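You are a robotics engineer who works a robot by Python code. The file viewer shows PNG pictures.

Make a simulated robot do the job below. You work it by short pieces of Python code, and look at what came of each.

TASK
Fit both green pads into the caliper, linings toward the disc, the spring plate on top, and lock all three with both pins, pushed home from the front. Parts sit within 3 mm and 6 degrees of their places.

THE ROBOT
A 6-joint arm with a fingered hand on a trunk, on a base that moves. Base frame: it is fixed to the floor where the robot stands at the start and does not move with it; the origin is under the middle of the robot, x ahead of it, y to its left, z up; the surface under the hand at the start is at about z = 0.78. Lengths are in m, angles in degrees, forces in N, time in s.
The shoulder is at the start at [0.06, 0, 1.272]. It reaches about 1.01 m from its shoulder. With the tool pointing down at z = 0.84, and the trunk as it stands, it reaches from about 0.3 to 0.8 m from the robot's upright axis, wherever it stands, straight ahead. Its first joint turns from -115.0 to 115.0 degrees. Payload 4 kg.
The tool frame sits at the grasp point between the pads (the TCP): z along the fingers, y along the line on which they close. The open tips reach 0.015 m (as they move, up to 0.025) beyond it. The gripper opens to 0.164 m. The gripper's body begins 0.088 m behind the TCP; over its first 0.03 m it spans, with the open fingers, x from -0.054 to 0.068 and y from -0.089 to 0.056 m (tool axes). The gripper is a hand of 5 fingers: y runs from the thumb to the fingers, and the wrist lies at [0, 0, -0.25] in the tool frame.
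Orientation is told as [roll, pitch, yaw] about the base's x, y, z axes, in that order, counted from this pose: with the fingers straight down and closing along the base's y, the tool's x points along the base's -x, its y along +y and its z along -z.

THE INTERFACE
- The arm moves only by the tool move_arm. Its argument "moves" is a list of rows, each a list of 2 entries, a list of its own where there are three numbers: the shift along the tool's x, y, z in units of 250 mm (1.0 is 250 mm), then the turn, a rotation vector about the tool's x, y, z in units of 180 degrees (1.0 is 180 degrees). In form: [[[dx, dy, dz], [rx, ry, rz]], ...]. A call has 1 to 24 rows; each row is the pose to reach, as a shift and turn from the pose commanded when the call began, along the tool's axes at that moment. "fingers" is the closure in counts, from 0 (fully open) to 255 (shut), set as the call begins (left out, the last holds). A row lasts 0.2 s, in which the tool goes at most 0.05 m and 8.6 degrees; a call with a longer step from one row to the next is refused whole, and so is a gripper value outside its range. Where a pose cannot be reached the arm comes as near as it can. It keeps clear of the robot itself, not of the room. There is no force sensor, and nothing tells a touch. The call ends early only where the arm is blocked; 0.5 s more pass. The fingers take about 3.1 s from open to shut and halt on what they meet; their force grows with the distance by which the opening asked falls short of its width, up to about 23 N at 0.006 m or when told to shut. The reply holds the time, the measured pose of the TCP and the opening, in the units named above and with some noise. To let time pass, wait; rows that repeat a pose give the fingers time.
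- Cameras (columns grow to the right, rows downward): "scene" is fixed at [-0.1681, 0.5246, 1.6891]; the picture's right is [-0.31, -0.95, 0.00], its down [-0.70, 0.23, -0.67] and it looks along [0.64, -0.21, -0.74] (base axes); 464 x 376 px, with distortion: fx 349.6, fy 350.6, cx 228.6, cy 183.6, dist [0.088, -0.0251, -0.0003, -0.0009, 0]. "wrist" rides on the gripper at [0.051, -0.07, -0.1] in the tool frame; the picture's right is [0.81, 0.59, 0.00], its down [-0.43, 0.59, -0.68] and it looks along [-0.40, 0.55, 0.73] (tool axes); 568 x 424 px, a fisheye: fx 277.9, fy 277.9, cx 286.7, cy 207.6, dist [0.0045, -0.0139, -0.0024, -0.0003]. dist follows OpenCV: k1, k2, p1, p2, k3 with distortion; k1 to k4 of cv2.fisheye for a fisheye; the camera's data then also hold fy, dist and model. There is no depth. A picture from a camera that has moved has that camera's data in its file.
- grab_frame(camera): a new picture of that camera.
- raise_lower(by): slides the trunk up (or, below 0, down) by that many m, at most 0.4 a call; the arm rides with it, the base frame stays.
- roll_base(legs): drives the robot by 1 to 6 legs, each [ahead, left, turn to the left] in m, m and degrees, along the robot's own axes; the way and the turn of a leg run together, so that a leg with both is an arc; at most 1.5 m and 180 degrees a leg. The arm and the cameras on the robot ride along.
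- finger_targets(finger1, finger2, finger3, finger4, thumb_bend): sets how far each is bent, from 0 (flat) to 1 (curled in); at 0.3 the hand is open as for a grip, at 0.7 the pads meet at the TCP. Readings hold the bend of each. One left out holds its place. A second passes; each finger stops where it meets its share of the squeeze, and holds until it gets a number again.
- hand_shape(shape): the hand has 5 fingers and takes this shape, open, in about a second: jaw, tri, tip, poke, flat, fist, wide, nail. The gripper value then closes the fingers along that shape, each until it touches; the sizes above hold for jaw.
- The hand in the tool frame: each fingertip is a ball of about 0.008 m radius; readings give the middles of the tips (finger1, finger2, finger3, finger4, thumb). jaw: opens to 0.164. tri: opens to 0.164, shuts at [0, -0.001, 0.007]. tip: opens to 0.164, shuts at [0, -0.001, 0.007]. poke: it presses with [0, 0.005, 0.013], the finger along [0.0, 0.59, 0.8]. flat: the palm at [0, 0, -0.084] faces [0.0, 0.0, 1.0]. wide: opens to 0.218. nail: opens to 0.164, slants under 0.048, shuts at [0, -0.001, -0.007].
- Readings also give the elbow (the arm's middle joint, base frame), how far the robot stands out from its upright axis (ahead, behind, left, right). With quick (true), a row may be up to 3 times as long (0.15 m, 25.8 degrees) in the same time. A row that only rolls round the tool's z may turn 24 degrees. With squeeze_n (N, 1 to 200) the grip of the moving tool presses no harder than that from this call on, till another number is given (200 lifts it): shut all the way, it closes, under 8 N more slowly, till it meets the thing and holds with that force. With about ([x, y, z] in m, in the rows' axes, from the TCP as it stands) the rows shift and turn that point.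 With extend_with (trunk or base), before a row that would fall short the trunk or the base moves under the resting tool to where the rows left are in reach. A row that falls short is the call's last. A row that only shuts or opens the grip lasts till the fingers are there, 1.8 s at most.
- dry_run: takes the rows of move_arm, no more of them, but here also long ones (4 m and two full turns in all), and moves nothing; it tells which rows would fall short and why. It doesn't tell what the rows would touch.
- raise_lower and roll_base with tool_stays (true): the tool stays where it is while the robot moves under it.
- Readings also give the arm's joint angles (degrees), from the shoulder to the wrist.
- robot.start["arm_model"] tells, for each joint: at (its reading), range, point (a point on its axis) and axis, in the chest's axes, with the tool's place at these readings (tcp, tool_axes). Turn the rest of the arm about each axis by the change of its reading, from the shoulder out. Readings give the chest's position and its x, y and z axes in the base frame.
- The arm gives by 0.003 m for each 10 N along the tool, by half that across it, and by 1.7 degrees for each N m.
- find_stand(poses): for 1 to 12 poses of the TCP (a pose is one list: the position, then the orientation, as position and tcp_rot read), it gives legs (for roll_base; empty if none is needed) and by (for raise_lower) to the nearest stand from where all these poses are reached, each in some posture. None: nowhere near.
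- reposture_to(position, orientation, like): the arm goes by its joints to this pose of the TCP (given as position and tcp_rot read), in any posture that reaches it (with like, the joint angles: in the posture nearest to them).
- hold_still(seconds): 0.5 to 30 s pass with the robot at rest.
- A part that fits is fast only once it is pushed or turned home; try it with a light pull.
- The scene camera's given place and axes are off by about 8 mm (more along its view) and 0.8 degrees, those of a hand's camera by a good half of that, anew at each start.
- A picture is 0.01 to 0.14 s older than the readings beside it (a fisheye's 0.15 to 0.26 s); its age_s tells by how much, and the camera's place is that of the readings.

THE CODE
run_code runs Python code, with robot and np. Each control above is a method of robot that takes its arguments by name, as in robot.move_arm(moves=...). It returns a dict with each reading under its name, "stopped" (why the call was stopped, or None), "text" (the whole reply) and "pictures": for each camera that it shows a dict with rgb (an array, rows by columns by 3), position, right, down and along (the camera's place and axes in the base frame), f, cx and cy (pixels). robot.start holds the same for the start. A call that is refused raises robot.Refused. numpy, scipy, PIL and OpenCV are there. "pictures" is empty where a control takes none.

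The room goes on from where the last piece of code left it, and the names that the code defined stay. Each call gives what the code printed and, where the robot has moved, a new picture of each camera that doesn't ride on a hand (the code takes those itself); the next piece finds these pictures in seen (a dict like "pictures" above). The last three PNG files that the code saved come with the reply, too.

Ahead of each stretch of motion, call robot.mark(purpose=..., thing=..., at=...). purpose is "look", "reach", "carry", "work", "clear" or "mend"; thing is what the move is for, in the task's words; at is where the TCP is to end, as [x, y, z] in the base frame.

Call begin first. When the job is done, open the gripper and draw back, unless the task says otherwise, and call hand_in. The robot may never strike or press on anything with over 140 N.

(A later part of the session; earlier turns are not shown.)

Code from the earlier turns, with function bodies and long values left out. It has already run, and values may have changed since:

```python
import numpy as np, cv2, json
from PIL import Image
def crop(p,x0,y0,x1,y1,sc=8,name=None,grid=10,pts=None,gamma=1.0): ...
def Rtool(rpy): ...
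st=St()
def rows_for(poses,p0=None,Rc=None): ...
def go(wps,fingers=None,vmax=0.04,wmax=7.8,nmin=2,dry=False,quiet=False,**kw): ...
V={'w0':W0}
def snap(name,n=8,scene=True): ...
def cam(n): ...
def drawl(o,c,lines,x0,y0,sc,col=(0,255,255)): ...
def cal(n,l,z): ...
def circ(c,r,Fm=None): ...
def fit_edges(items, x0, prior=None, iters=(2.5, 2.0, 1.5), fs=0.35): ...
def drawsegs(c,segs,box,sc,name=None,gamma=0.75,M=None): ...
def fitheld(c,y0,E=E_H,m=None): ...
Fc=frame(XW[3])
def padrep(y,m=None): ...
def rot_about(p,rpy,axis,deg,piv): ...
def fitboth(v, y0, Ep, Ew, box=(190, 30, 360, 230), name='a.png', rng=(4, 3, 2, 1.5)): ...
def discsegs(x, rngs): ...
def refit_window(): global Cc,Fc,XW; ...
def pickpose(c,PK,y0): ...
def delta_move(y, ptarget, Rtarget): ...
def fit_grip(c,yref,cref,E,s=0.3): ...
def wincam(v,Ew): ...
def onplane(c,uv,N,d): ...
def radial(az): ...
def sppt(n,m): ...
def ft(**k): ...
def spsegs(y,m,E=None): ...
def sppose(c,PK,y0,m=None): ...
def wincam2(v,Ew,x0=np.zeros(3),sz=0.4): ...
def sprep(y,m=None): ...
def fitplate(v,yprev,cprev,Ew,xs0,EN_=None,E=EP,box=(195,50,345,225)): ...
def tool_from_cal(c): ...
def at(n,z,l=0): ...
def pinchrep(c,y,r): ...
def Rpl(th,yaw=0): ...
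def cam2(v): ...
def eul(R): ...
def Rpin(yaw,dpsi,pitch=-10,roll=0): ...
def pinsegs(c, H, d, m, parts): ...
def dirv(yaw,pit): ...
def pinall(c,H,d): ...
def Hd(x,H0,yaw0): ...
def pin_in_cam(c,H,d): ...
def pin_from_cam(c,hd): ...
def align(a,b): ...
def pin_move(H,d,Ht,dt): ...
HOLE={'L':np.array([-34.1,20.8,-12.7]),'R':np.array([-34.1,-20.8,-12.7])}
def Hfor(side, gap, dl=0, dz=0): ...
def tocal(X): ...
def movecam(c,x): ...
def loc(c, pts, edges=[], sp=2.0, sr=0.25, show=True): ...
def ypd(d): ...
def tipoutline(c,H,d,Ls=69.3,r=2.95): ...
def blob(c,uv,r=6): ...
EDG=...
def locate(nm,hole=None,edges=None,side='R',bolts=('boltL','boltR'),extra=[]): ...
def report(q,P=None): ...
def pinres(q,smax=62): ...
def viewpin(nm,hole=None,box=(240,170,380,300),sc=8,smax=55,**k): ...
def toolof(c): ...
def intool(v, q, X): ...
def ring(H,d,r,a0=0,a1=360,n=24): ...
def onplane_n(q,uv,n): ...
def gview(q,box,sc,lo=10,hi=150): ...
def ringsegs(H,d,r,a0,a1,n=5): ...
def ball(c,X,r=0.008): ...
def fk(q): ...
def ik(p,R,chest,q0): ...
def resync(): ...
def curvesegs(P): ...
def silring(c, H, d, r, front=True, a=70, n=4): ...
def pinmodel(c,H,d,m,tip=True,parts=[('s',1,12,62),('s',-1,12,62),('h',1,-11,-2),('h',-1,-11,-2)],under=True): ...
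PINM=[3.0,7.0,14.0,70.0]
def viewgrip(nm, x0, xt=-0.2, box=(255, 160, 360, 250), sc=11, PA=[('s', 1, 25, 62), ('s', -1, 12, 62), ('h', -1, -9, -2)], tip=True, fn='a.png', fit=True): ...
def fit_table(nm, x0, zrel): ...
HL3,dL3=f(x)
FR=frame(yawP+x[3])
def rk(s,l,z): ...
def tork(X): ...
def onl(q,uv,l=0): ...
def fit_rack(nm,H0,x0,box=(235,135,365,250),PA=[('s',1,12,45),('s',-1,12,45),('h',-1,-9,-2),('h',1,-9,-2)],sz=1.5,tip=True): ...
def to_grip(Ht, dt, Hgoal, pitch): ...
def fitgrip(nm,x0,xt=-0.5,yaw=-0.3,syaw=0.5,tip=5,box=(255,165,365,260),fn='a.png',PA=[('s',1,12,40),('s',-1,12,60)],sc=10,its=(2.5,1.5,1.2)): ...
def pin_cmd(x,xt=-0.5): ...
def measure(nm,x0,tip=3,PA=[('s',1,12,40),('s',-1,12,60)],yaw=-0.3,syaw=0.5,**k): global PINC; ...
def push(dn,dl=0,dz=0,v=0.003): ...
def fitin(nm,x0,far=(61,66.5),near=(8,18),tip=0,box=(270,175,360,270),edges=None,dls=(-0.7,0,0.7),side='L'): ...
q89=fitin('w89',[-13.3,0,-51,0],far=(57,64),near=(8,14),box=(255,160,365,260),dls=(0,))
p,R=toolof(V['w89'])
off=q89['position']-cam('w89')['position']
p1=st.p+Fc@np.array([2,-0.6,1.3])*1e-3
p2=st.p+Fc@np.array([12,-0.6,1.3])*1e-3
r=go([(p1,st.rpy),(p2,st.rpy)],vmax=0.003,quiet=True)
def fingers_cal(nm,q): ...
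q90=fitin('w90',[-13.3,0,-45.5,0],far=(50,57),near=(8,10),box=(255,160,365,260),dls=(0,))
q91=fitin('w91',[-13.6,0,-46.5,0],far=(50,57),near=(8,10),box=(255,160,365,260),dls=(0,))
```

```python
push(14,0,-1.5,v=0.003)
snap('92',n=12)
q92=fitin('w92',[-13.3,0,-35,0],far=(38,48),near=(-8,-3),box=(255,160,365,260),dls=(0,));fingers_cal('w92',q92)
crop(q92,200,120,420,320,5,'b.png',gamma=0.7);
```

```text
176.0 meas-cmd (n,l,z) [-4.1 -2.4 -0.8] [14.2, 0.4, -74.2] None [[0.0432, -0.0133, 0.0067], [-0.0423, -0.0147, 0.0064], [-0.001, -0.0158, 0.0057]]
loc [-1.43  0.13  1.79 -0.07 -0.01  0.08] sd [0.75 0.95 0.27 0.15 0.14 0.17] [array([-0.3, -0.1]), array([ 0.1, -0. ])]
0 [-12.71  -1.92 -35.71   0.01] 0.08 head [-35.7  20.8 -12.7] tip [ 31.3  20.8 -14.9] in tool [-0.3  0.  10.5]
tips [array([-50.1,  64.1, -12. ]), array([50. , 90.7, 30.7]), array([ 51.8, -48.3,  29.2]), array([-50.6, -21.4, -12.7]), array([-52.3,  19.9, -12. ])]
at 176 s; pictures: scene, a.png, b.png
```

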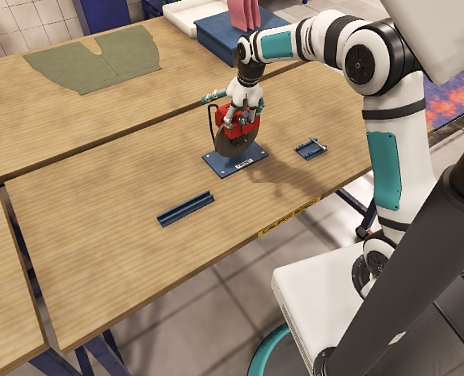

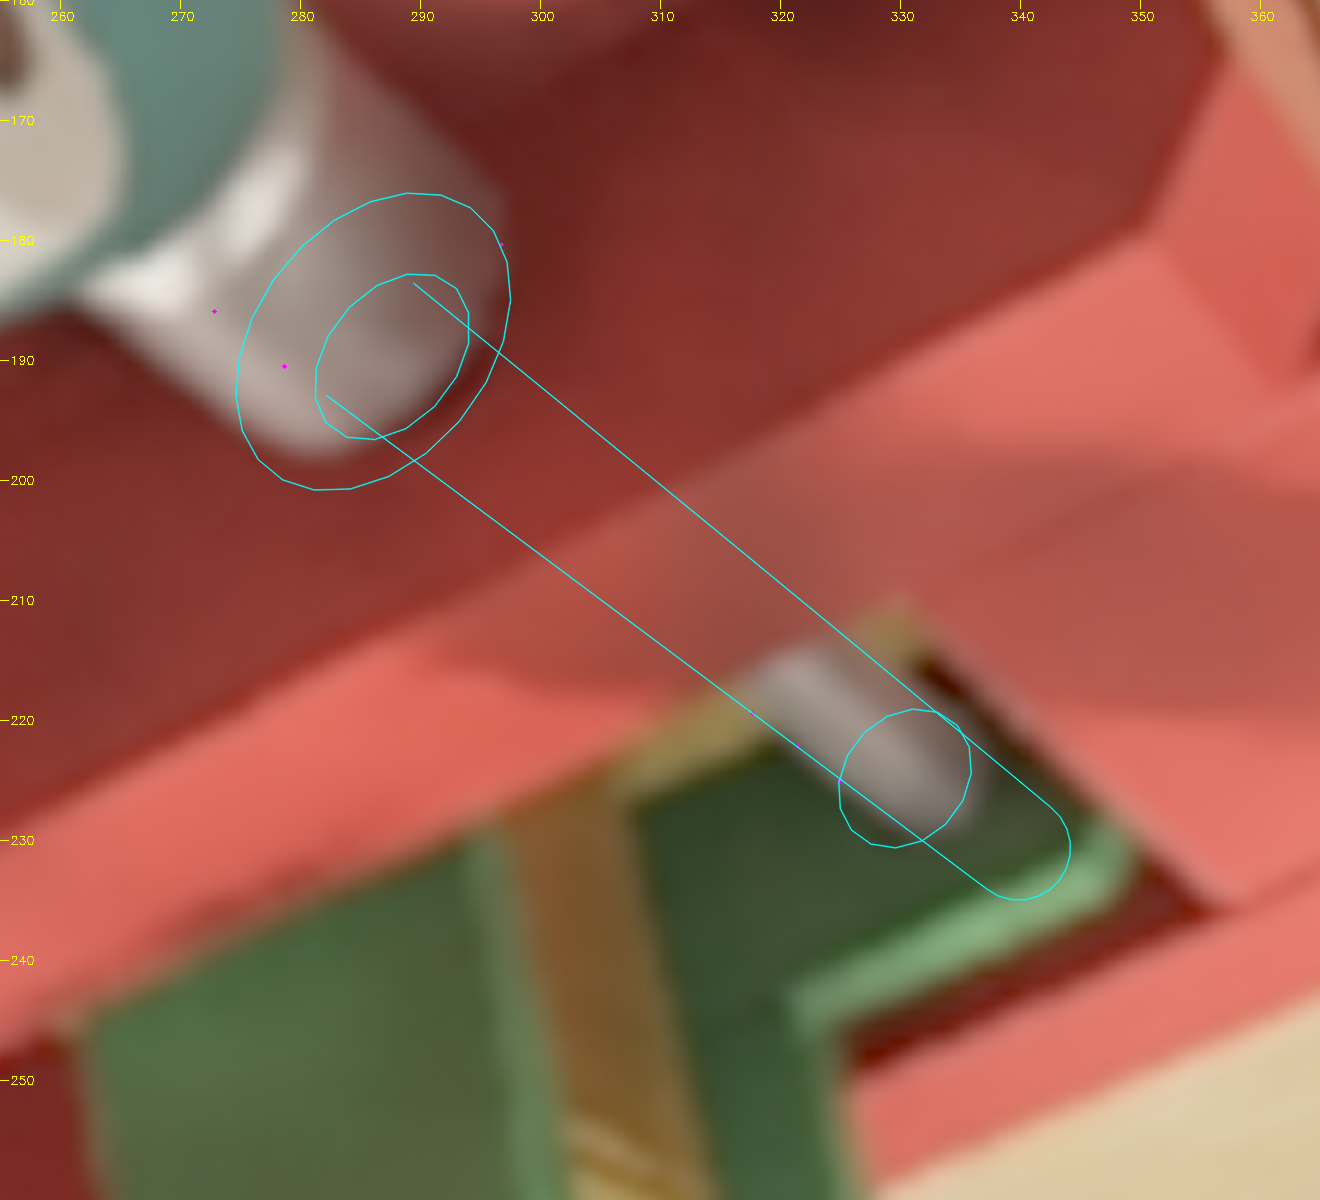

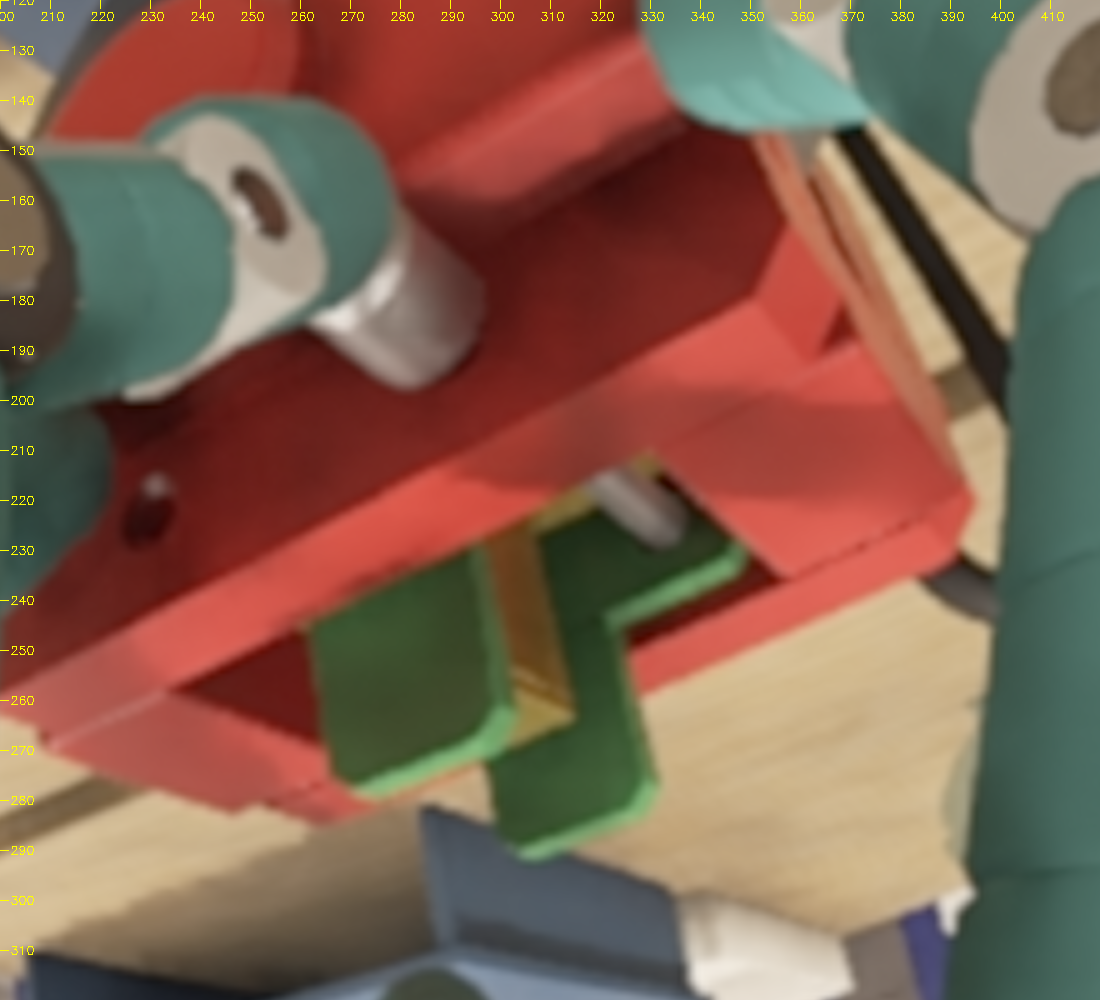

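```python
def headfit(q,side,n0,z=-13.3,box=(265,160,305,205),sc=16):
    l0=HOLE[side][1];d=Fc[:,0]
    def S(x):
        H=cal(x[0],l0+x[1],x[2]);P=silring(q,H,d,7,True,90,10)
        return curvesegs(P)+pinsegs(q,H,d,PINM,[('h',1,-9,-1),('h',-1,-9,-1)])
    x,sd,e,M=fit_edges([(q,S)],[n0,0,z],prior=lambda x:[x[1]/0.3*2,(x[2]-z)/0.3*1],iters=(2.5,1.5,1.2));print('head n,l,z',x.round(2),sd.round(2),round(e,2))
    o=drawsegs(q,[],box,sc,M=M[0],gamma=0.5);drawl(o,q,[ring(cal(x[0],l0+x[1],x[2]),d,7),ring(cal(-34.1,l0,z),d,7)],box[0],box[1],sc);return o
o1=headfit(q92,'L',-37)
o2=crop(q92,210,202,250,247,16,gamma=0.5,grid=5);drawl(o2,q92,[circ(cal(*HOLE['R']),0.004),circ(cal(-34.1,-20.8,-13.4),0.0045)],210,202,16)
Image.fromarray(np.hstack([o1,o2])).save('a.png')
Image.fromarray(np.hstack([headfit(q91,'L',-44.2,box=(272,168,314,213),sc=14),headfit(q89,'L',-52.8,box=(276,172,322,217),sc=14)])).save('b.png')
```

```text
head n,l,z [-37.33   0.73 -13.64] [0.84 0.41 0.72] 0.13
head n,l,z [-44.31  -0.01 -13.25] [0.2  0.07 0.13] 0.12
head n,l,z [-52.63   0.08 -13.47] [0.38 0.14 0.25] 0.26
at 176 s; pictures: a.png, b.png
```

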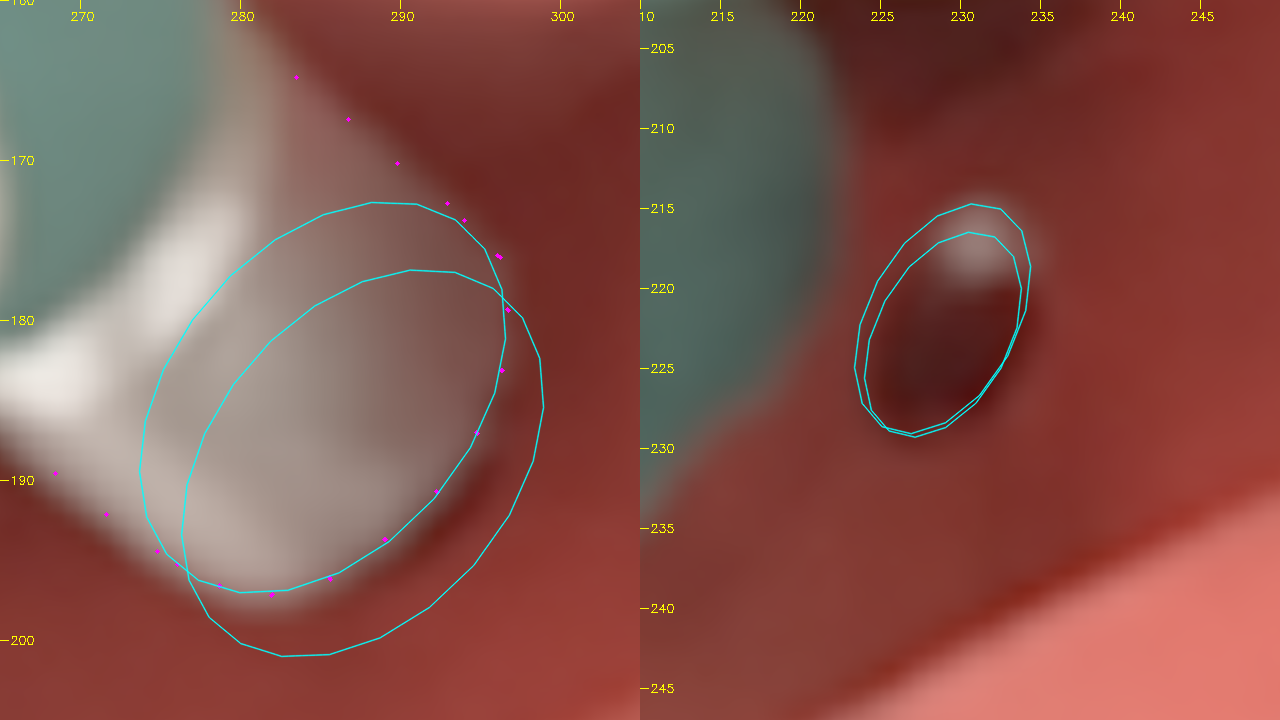

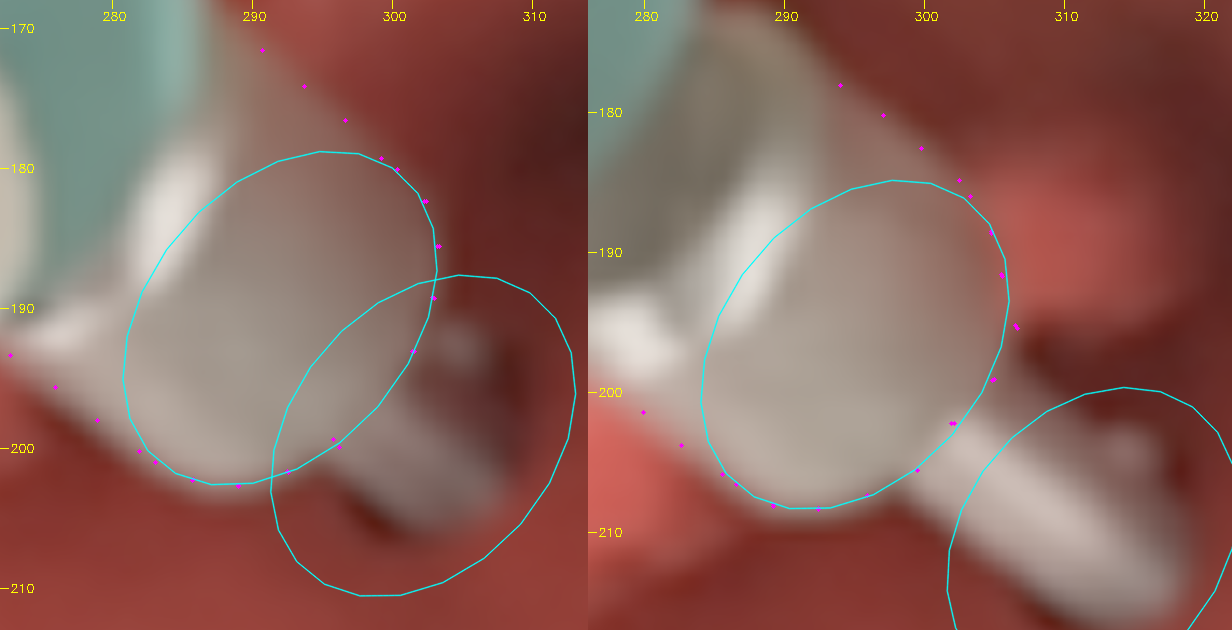

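```python
push(7,0,0,v=0.0035)
snap('93',n=12)
q93,M=locate('w93',edges=EDG[:2]+EDG[3:]);fingers_cal('w93',q93)
o1=headfit(q93,'L',-35.5,box=(255,150,305,205),sc=14);Image.fromarray(o1).save('a.png')
crop(q93,200,120,420,320,5,'b.png',gamma=0.7);
```

```text
177.3 meas-cmd (n,l,z) [-8.5 -1.9  1.9] [13.9, 0.4, -74.3] None [[0.0432, -0.0133, 0.0067], [-0.0425, -0.0134, 0.0057], [0.0003, -0.022, 0.0076]]
loc [ 0.08 -0.51  0.43 -0.24 -0.02  0.  ] sd [0.73 1.   0.27 0.17 0.13 0.16] [array([-0.2,  0. ]), array([0., 0.])]
tips [array([-45.8,  64.5, -11.5]), array([54.5, 91.2, 30.7]), array([ 56.4, -47.8,  28.9]), array([-45.2, -21.2, -11.4]), array([-53.6,  21.6, -14.8])]
head n,l,z [-33.4    0.38 -14.01] [1.16 0.57 1.01] 0.29
at 177 s; pictures: scene, a.png, b.png
```

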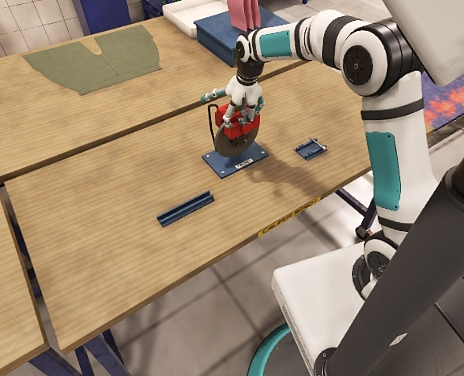

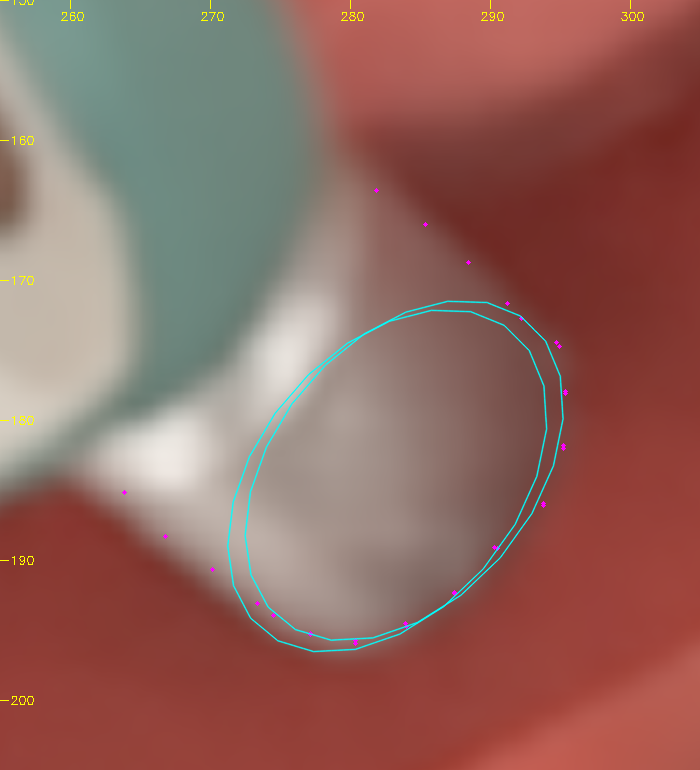

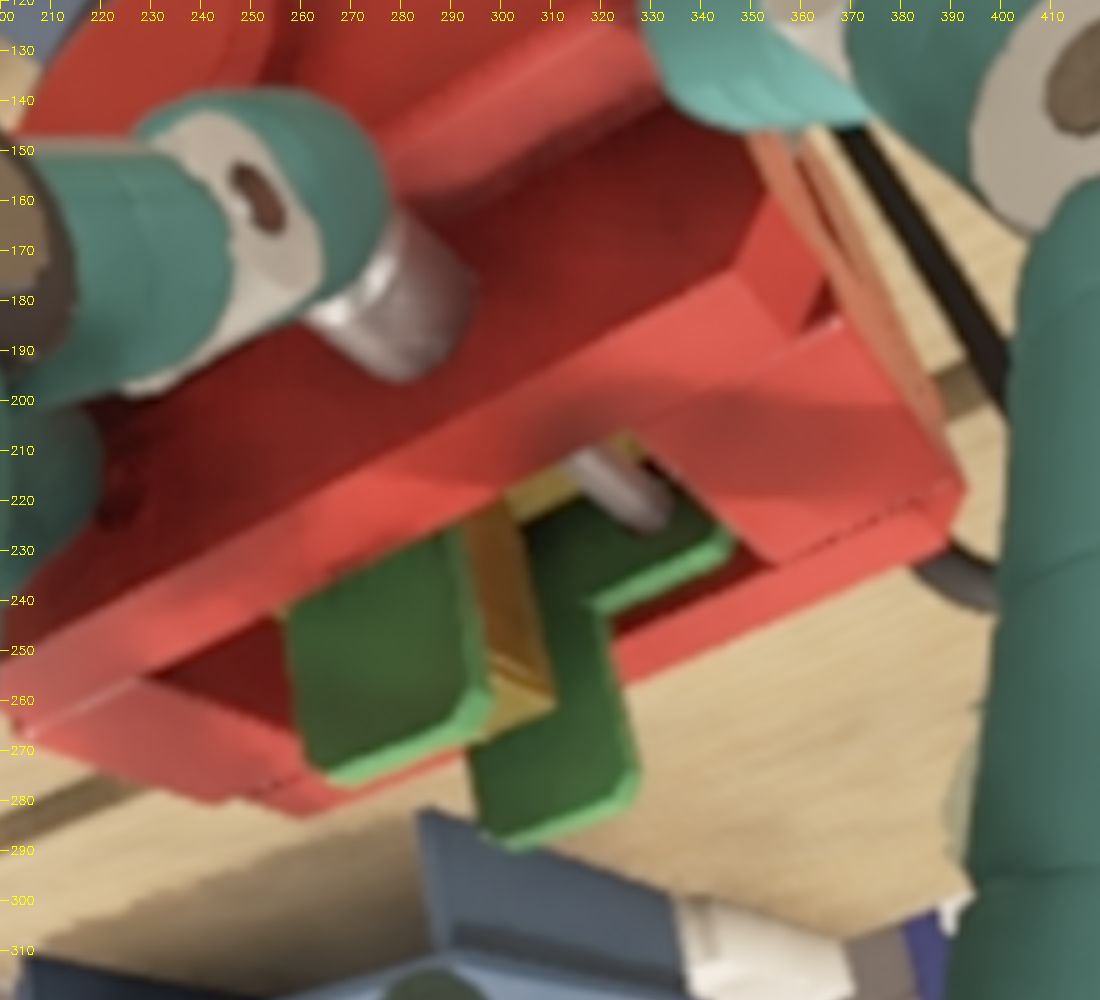

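```python
p=st.p+Fc@np.array([-15.5,0,0.5])*1e-3
robot.mark(purpose='work',thing='pin',at=[float(a) for a in p+Fc@np.array([-0.004,0,0])])
push(-15.5,0,0.5,v=0.006)
ft(finger1=0.664,finger4=0.664,thumb_bend=0.62)
r=robot.hold_still(seconds=0.8);st.r=r;print(r['fingertips'])
snap('94',n=10,scene=False)
q94,M=locate('w94',edges=EDG[:2]+EDG[3:]);fingers_cal('w94',q94)
crop(q94,200,120,420,320,5,'b.png',gamma=0.7);
```

```text
178.6 meas-cmd (n,l,z) [-0.4 -1.8 -1.7] [14.7, 0.5, -74.2] None [[0.0432, -0.0133, 0.0067], [-0.0425, -0.0134, 0.0057], [0.0003, -0.0144, 0.0038]]
{'t': 179.9, 'position': [0.6668, 0.2164, 1.0036], 'tcp_rot': [14.7, 0.2, -74.2], 'grip_width': 0.0119, 'stopped': None, 'joint angles': [-9.2, 23.3, 0.0, 94.5, 2.6, 47.6, -8.0], 'chest position': [0.0014, 0.11, 1.0912]}
[[0.02, -0.0065, 0.0085], [0.0691, 0.0944, -0.0101], [-0.0699, 0.0946, -0.0096], [-0.0262, -0.0083, 0.0104], [0.0002, -0.0232, 0.007]] [0.63, 0.04, 0.04, 0.59, 0.62]
[[0.0162, -0.0056, 0.0078], [0.0691, 0.0944, -0.0101], [-0.0699, 0.0946, -0.0096], [-0.0172, -0.0032, 0.0092], [0.0002, -0.0232, 0.007]]
loc [-1.41  0.14  2.82 -0.12  0.15  0.04] sd [0.79 0.98 0.29 0.16 0.15 0.17] [array([-0.3, -0. ]), array([ 0. , -0.2])]
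tips [array([-46.6,  37.6, -10.8]), array([45. , 91.3, 32.2]), array([ 46.8, -47.7,  30.9]), array([-43.6,   4.3, -11.8]), array([-63.7,  21.5, -14.6])]
at 181 s; pictures: scene, b.png
```

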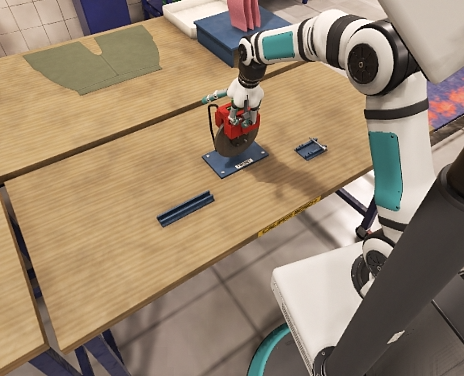

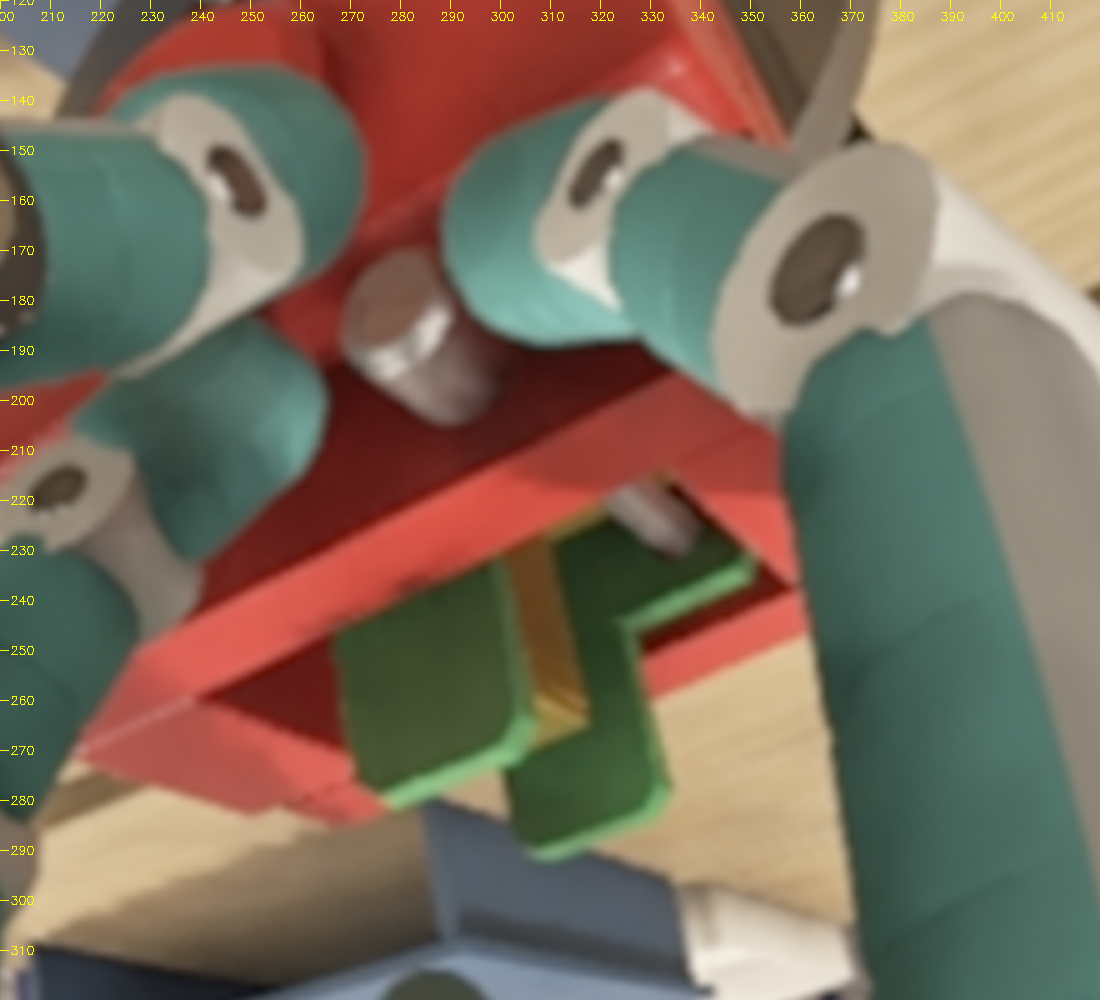

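```python
push(2,-0.3,-0.7,v=0.0008)
push(-7,0,0,v=0.0025)
snap('95',n=10,scene=False)
q95,M=locate('w95',edges=EDG[:2]+EDG[3:]);fingers_cal('w95',q95)
o1=headfit(q95,'L',-34.1,box=(265,160,315,215),sc=14);Image.fromarray(o1).save('a.png')
crop(q95,200,120,420,320,5,'b.png',gamma=0.7);
```

```text
181.7 meas-cmd (n,l,z) [-1.2 -2.5  0.3] [14.8, 0.3, -74.4] None [[0.0162, -0.0056, 0.0078], [-0.0118, -0.0015, 0.009], [0.0002, -0.0232, 0.007]]
182.7 meas-cmd (n,l,z) [-0.1 -1.7 -0.5] [14.8, 0.3, -74.4] None [[0.0162, -0.0056, 0.0078], [-0.0119, 0.0008, 0.0081], [0.0002, -0.0232, 0.007]]
loc [ 0.59 -1.26  1.17 -0.19  0.03  0.05] sd [0.76 1.02 0.28 0.16 0.14 0.17] [array([-0.2, -0. ]), array([ 0.1, -0. ])]
tips [array([-49.9,  36.8, -11.7]), array([41.6, 90.5, 31.5]), array([ 43.6, -48.5,  30. ]), array([-43.3,   8.8, -10.5]), array([-66.9,  20.7, -15.5])]
head n,l,z [-33.5    0.04 -13.74] [0.6  0.11 0.4 ] 0.5
at 183 s; pictures: scene, a.png, b.png
```

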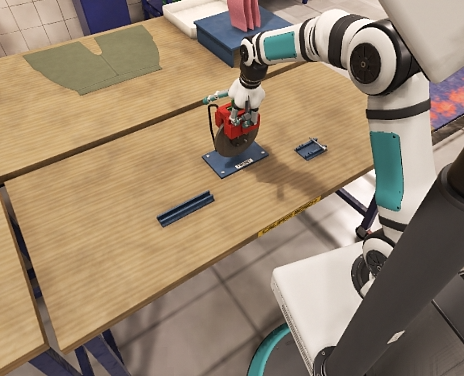

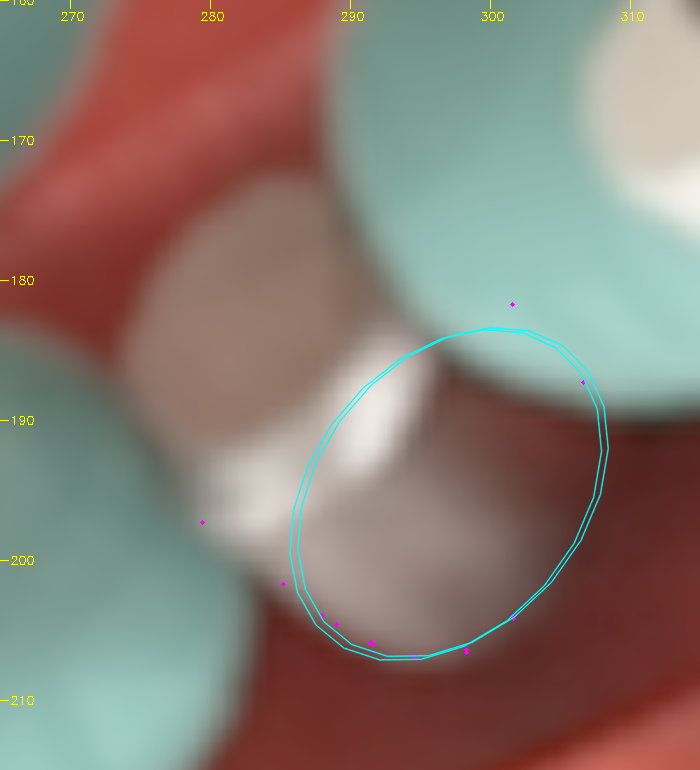

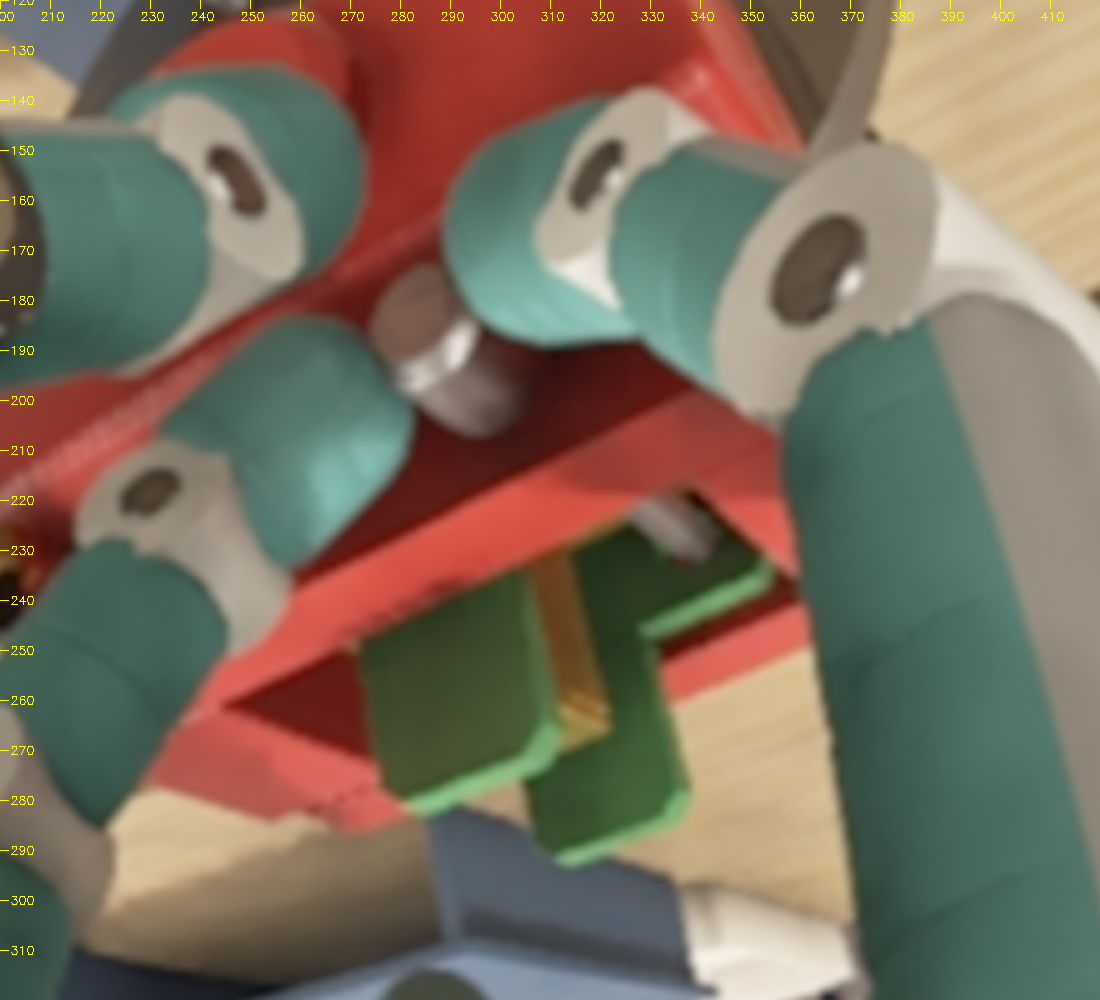

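```python
HR3=rk(0.9,-55.2,0)
RG=Rpin(ypd(FR[:,0])[0]+0.5,-90,pitch=-16);HG=np.array([-0.2,2.8,7.3])
pG=HR3-RG@HG*1e-3;print(pG,eul(RG))
W=[(st.p+Fc@np.array([-45,0,4])*1e-3,st.rpy),(st.p+Fc@np.array([-90,-40,6])*1e-3,st.rpy),(pG+Fc@np.array([0,60,110])*1e-3,eul(RG)),(pG+[0,0,0.024],eul(RG))]
t=robot.dry_run(moves=rows_for([(a,Rtool(b)) for a,b in W]))['text'];print(t)
if t.startswith('every'):
    robot.mark(purpose='clear',thing='pin',at=[float(a) for a in W[0][0]])
    ft(finger1=0.52,finger4=0.52,thumb_bend=0.59)
    robot.mark(purpose='reach',thing='pin',at=[float(a) for a in pG])
    go(W,vmax=0.04)
    ft(finger1=0.615,finger4=0.615)
    snap('96',n=12);c=cam('w96')
    o=crop(c,220,110,380,260,7,gamma=0.7);drawl(o,c,[tipoutline(c,HR3,dL3,70,3),ring(HR3,dL3,7)],220,110,7);Image.fromarray(o).save('b.png')
    crop(cam('s96'),205,85,275,145,14,'c.png',gamma=0.8)
```

```text
[ 0.63734087 -0.10000701  0.80761702] [ 16.           0.         -74.38140778]
every row is in reach
fingertips at the last pose, as now bent (base frame): [[0.629, -0.086, 0.822], [0.702, -0.011, 0.866], [0.74, -0.144, 0.865], [0.642, -0.111, 0.822], [0.616, -0.106, 0.816]]
{'t': 184.0, 'position': [0.6622, 0.2154, 1.0016], 'tcp_rot': [14.8, 0.3, -74.3], 'grip_width': 0.0257, 'stopped': None, 'joint angles': [-9.0, 22.7, 0.0, 95.5, 3.0, 47.1, -8.4], 'chest position': [0.0018, 0.1102, 1.0912]}
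[[0.0359, -0.0117, 0.0065], [0.0691, 0.0944, -0.0101], [-0.0699, 0.0946, -0.0096], [-0.0277, -0.0088, 0.009], [-0.0001, -0.0296, 0.0069]] [0.55, 0.04, 0.04, 0.59, 0.59]
{'t': 187.5, 'position': [0.6376, -0.0996, 0.8295], 'tcp_rot': [16.0, 0.5, -74.4], 'grip_width': 0.0302, 'stopped': None, 'joint angles': [24.2, 39.4, 0.0, 97.6, 20.0, 32.4, -55.7], 'chest position': [0.0029, 0.1086, 1.093]}
meas-cmd mm [ 0.3  0.4 -2.1]
{'t': 188.4, 'position': [0.6376, -0.0996, 0.8295], 'tcp_rot': [16.0, 0.5, -74.4], 'grip_width': 0.0195, 'stopped': None, 'joint angles': [24.2, 39.4, 0.0, 97.6, 20.0, 32.4, -55.7], 'chest position': [0.0029, 0.1086, 1.093]}
[[0.0271, -0.0089, 0.0076], [0.0691, 0.0944, -0.0101], [-0.0699, 0.0946, -0.0096], [-0.0271, -0.0094, 0.007], [-0.0001, -0.0296, 0.0069]] [0.6, 0.04, 0.04, 0.6, 0.59]
at 188 s; pictures: scene, b.png, c.png
```

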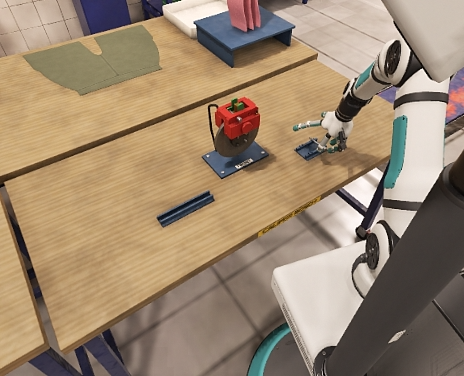

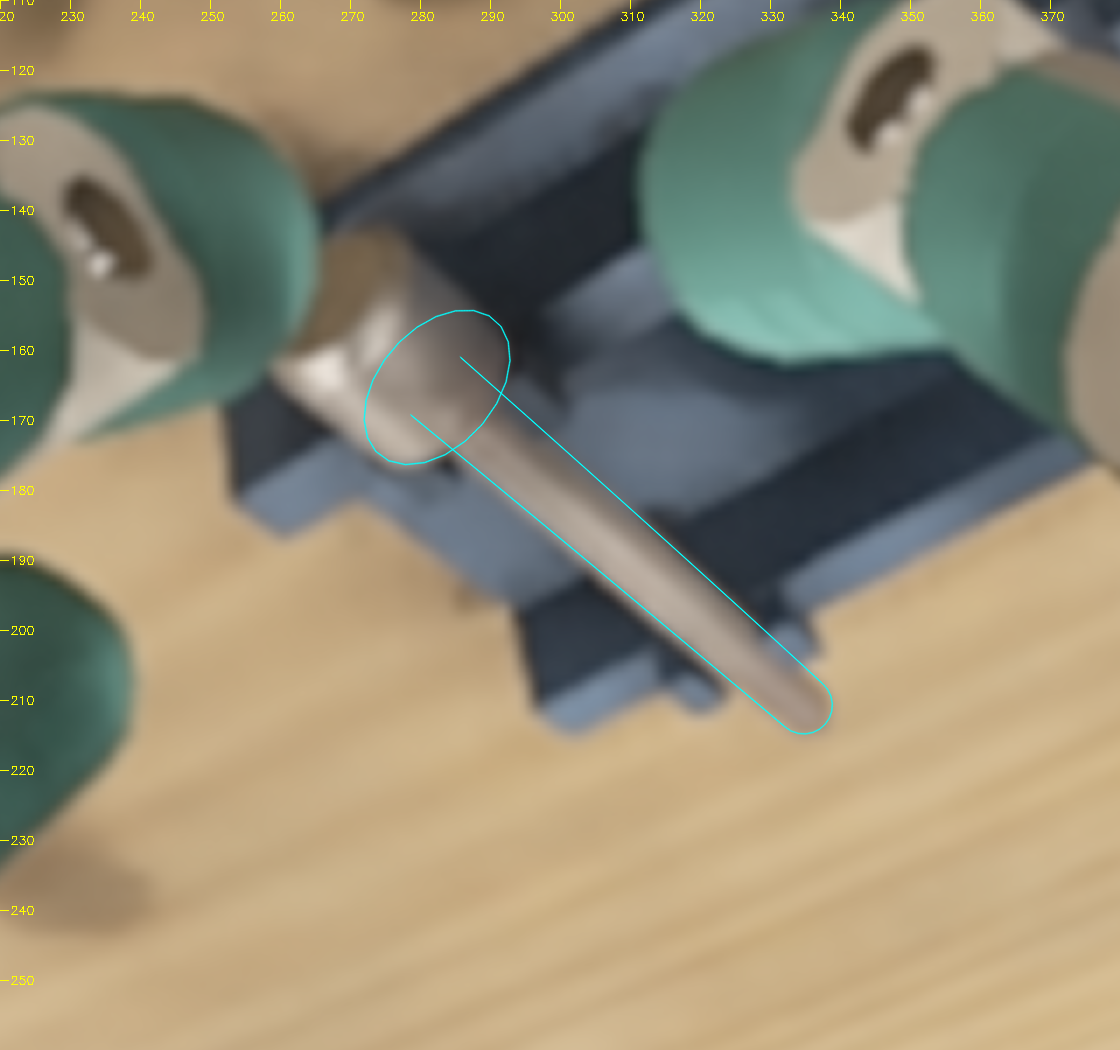

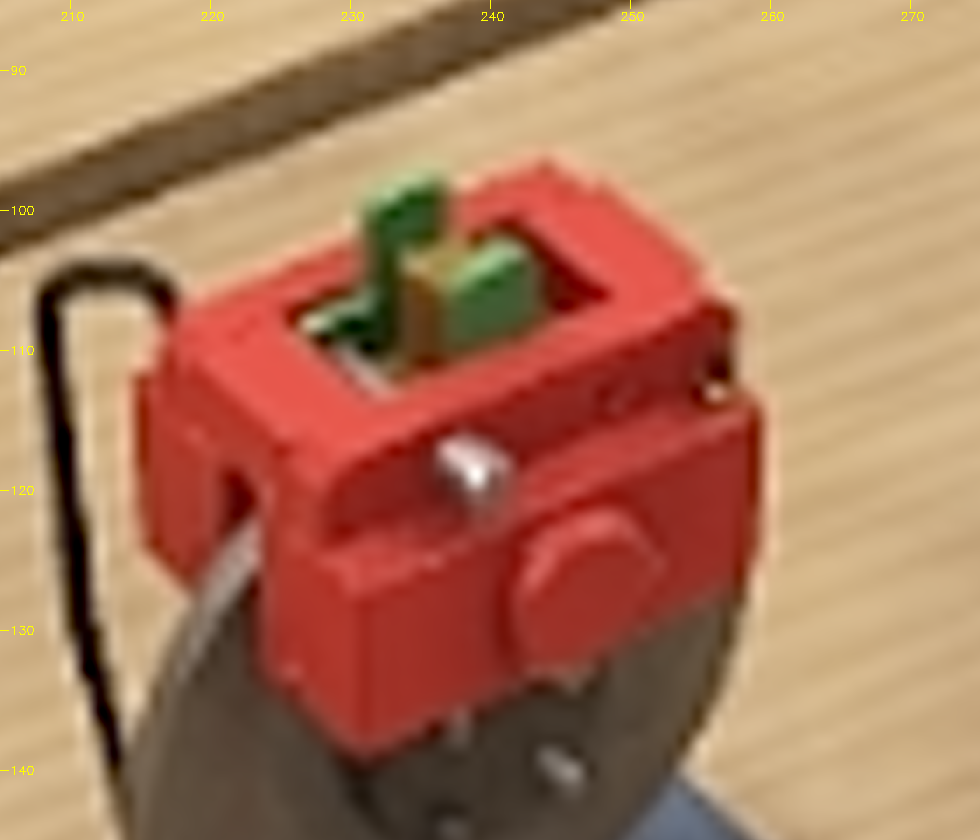

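```python
Ht,dt=fit_rack('w96',HR3,[0,0,0,0],box=(245,135,350,225),sz=1.0)
p,e=to_grip(Ht,dt,HG+[0,0,0.3],16);print(p,e,FR.T@(p-st.p)*1000)
go([(p,e)],vmax=0.007);print(st.r['fingertips'])
snap('97',n=12,scene=False)
c=cam('w97');pp,R=toolof(V['w97']);H0=pp+R@HG*1e-3
o=crop(c,235,145,365,255,9,gamma=0.7);dd=R@np.array([0,np.cos(np.radians(16)),np.sin(np.radians(16))]);drawl(o,c,[tipoutline(c,H0,dd,70,3),ring(H0,dd,7),ring(H0-dd*0.014,dd,7)],235,145,9);Image.fromarray(o).save('b.png')
Ht,dt=fit_rack('w97',H0,[0,0,0,ypd(dd)[0]-ypd(FR[:,0])[0]],box=(235,145,365,255),sz=2)
```

```text
[-0.85 -0.01  0.6  -0.01] [0.85 0.35 0.68 0.15] 0.15 H in tool [-0.6 -3.7 27.2] yaw,pitch in tool [-0.41 15.97]
[ 0.63663922 -0.10055458  0.81102099] [ 16.02702273   0.         -74.77096725] [ -0.82018314  -0.34562258 -20.59602217]
{'t': 189.6, 'position': [0.6359, -0.0995, 0.8087], 'tcp_rot': [15.9, 0.5, -74.7], 'grip_width': 0.0186, 'stopped': None, 'joint angles': [24.3, 41.5, 0.0, 97.7, 21.1, 30.3, -56.6], 'chest position': [0.003, 0.1086, 1.093]}
meas-cmd mm [-0.7  1.1 -2.3]
[[0.0257, -0.0097, 0.0065], [0.0691, 0.0944, -0.0101], [-0.0699, 0.0946, -0.0096], [-0.0249, -0.0079, 0.0062], [-0.0001, -0.0296, 0.0069]]
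[ 0.25  0.44 -1.11  0.16] [1.08 0.42 0.66 0.17] 0.18 H in tool [0.2 2.7 8.4] yaw,pitch in tool [ 0.08 15.84]
at 190 s; pictures: scene, b.png, a.png
```

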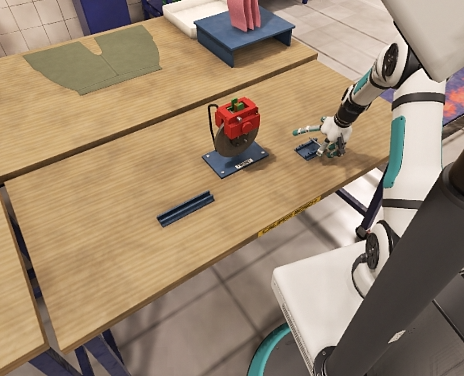

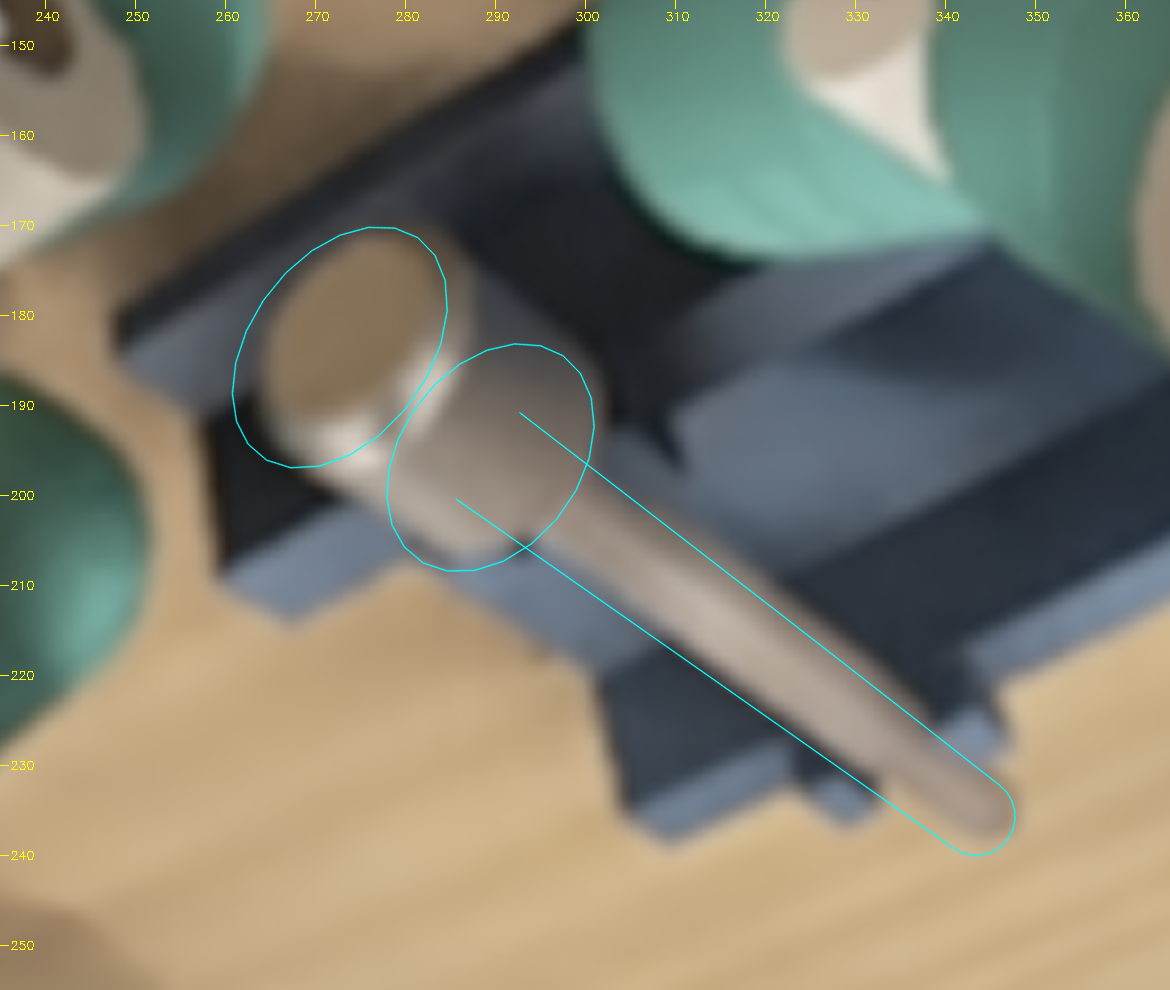

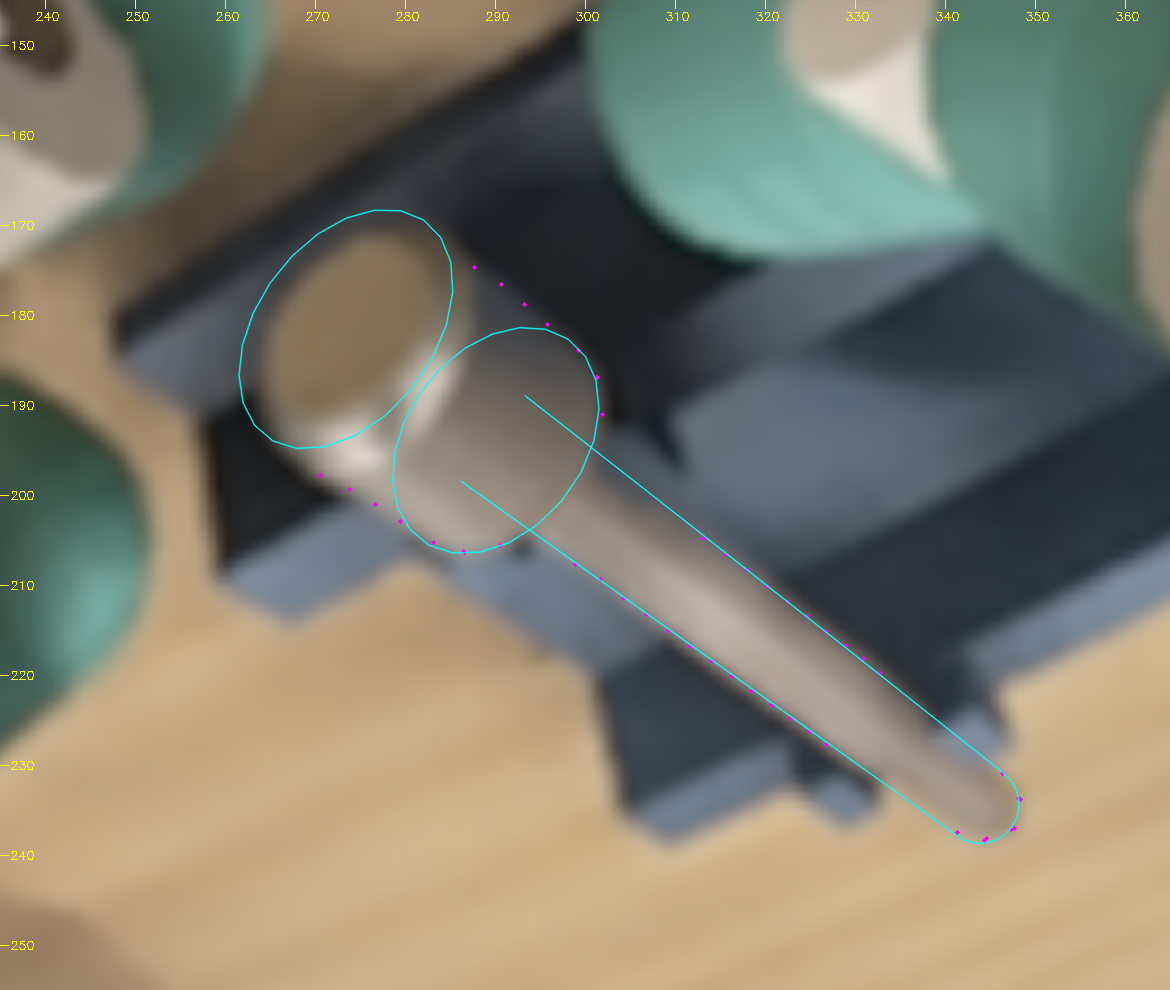

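```python
p=st.p+FR@np.array([0.3,0.3,-1.3])*1e-3
go([(p,st.rpy)],nmin=2)
snap('98',n=8,scene=False)
c=cam('w98');pp,R=toolof(V['w98']);H0=pp+R@HG*1e-3
Ht,dt=fit_rack('w98',H0,[0,0,0,ypd(dd)[0]-ypd(FR[:,0])[0]],box=(235,145,365,255),sz=2)
import shutil;shutil.copy('a.png','b.png')
if 5.8<Ht[2]<8.0 and abs(Ht[0])<1.0 and 1<Ht[1]<4:
    ft(finger1=0.70,finger4=0.70,thumb_bend=0.625)
    ft(thumb_bend=0.663)
    snap('99',n=12,scene=False)
    x99,P99=viewgrip('w99',[5,9,0,9],xt=-0.5,box=(235,145,365,260),sc=9,fit=False)
```

```text
{'t': 190.4, 'position': [0.6352, -0.1005, 0.8075], 'tcp_rot': [15.9, 0.5, -74.7], 'grip_width': 0.0186, 'stopped': None, 'joint angles': [24.2, 41.7, 0.0, 97.5, 21.1, 30.2, -56.6], 'chest position': [0.003, 0.1086, 1.093]}
meas-cmd mm [-1.7 -0.3 -2.2]
[ 1.05 -0.11  0.23  0.12] [0.98 0.39 0.6  0.16] 0.18 H in tool [-0.3  3.9  7.4] yaw,pitch in tool [ 0.11 15.84]
{'t': 191.7, 'position': [0.6351, -0.1006, 0.8079], 'tcp_rot': [15.9, 0.5, -74.7], 'grip_width': 0.0099, 'stopped': None, 'joint angles': [24.2, 41.7, 0.0, 97.5, 21.1, 30.2, -56.6], 'chest position': [0.0028, 0.1086, 1.093]}
[[0.0132, -0.0026, 0.0091], [0.0691, 0.0944, -0.0101], [-0.0699, 0.0946, -0.0096], [-0.0134, -0.004, 0.0087], [0.0, -0.0251, 0.0074]] [0.66, 0.04, 0.04, 0.66, 0.62]
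{'t': 192.6, 'position': [0.6351, -0.1004, 0.8079], 'tcp_rot': [15.9, 0.5, -74.7], 'grip_width': 0.0012, 'stopped': None, 'joint angles': [24.2, 41.7, 0.0, 97.5, 21.1, 30.2, -56.5], 'chest position': [0.0028, 0.1086, 1.093]}
[[0.0095, -0.0046, 0.0081], [0.0691, 0.0944, -0.0101], [-0.0699, 0.0946, -0.0096], [-0.0153, -0.0035, 0.0107], [-0.0004, -0.0169, 0.0068]] [0.68, 0.04, 0.04, 0.65, 0.66]
at 193 s; pictures: scene, b.png, a.png
```

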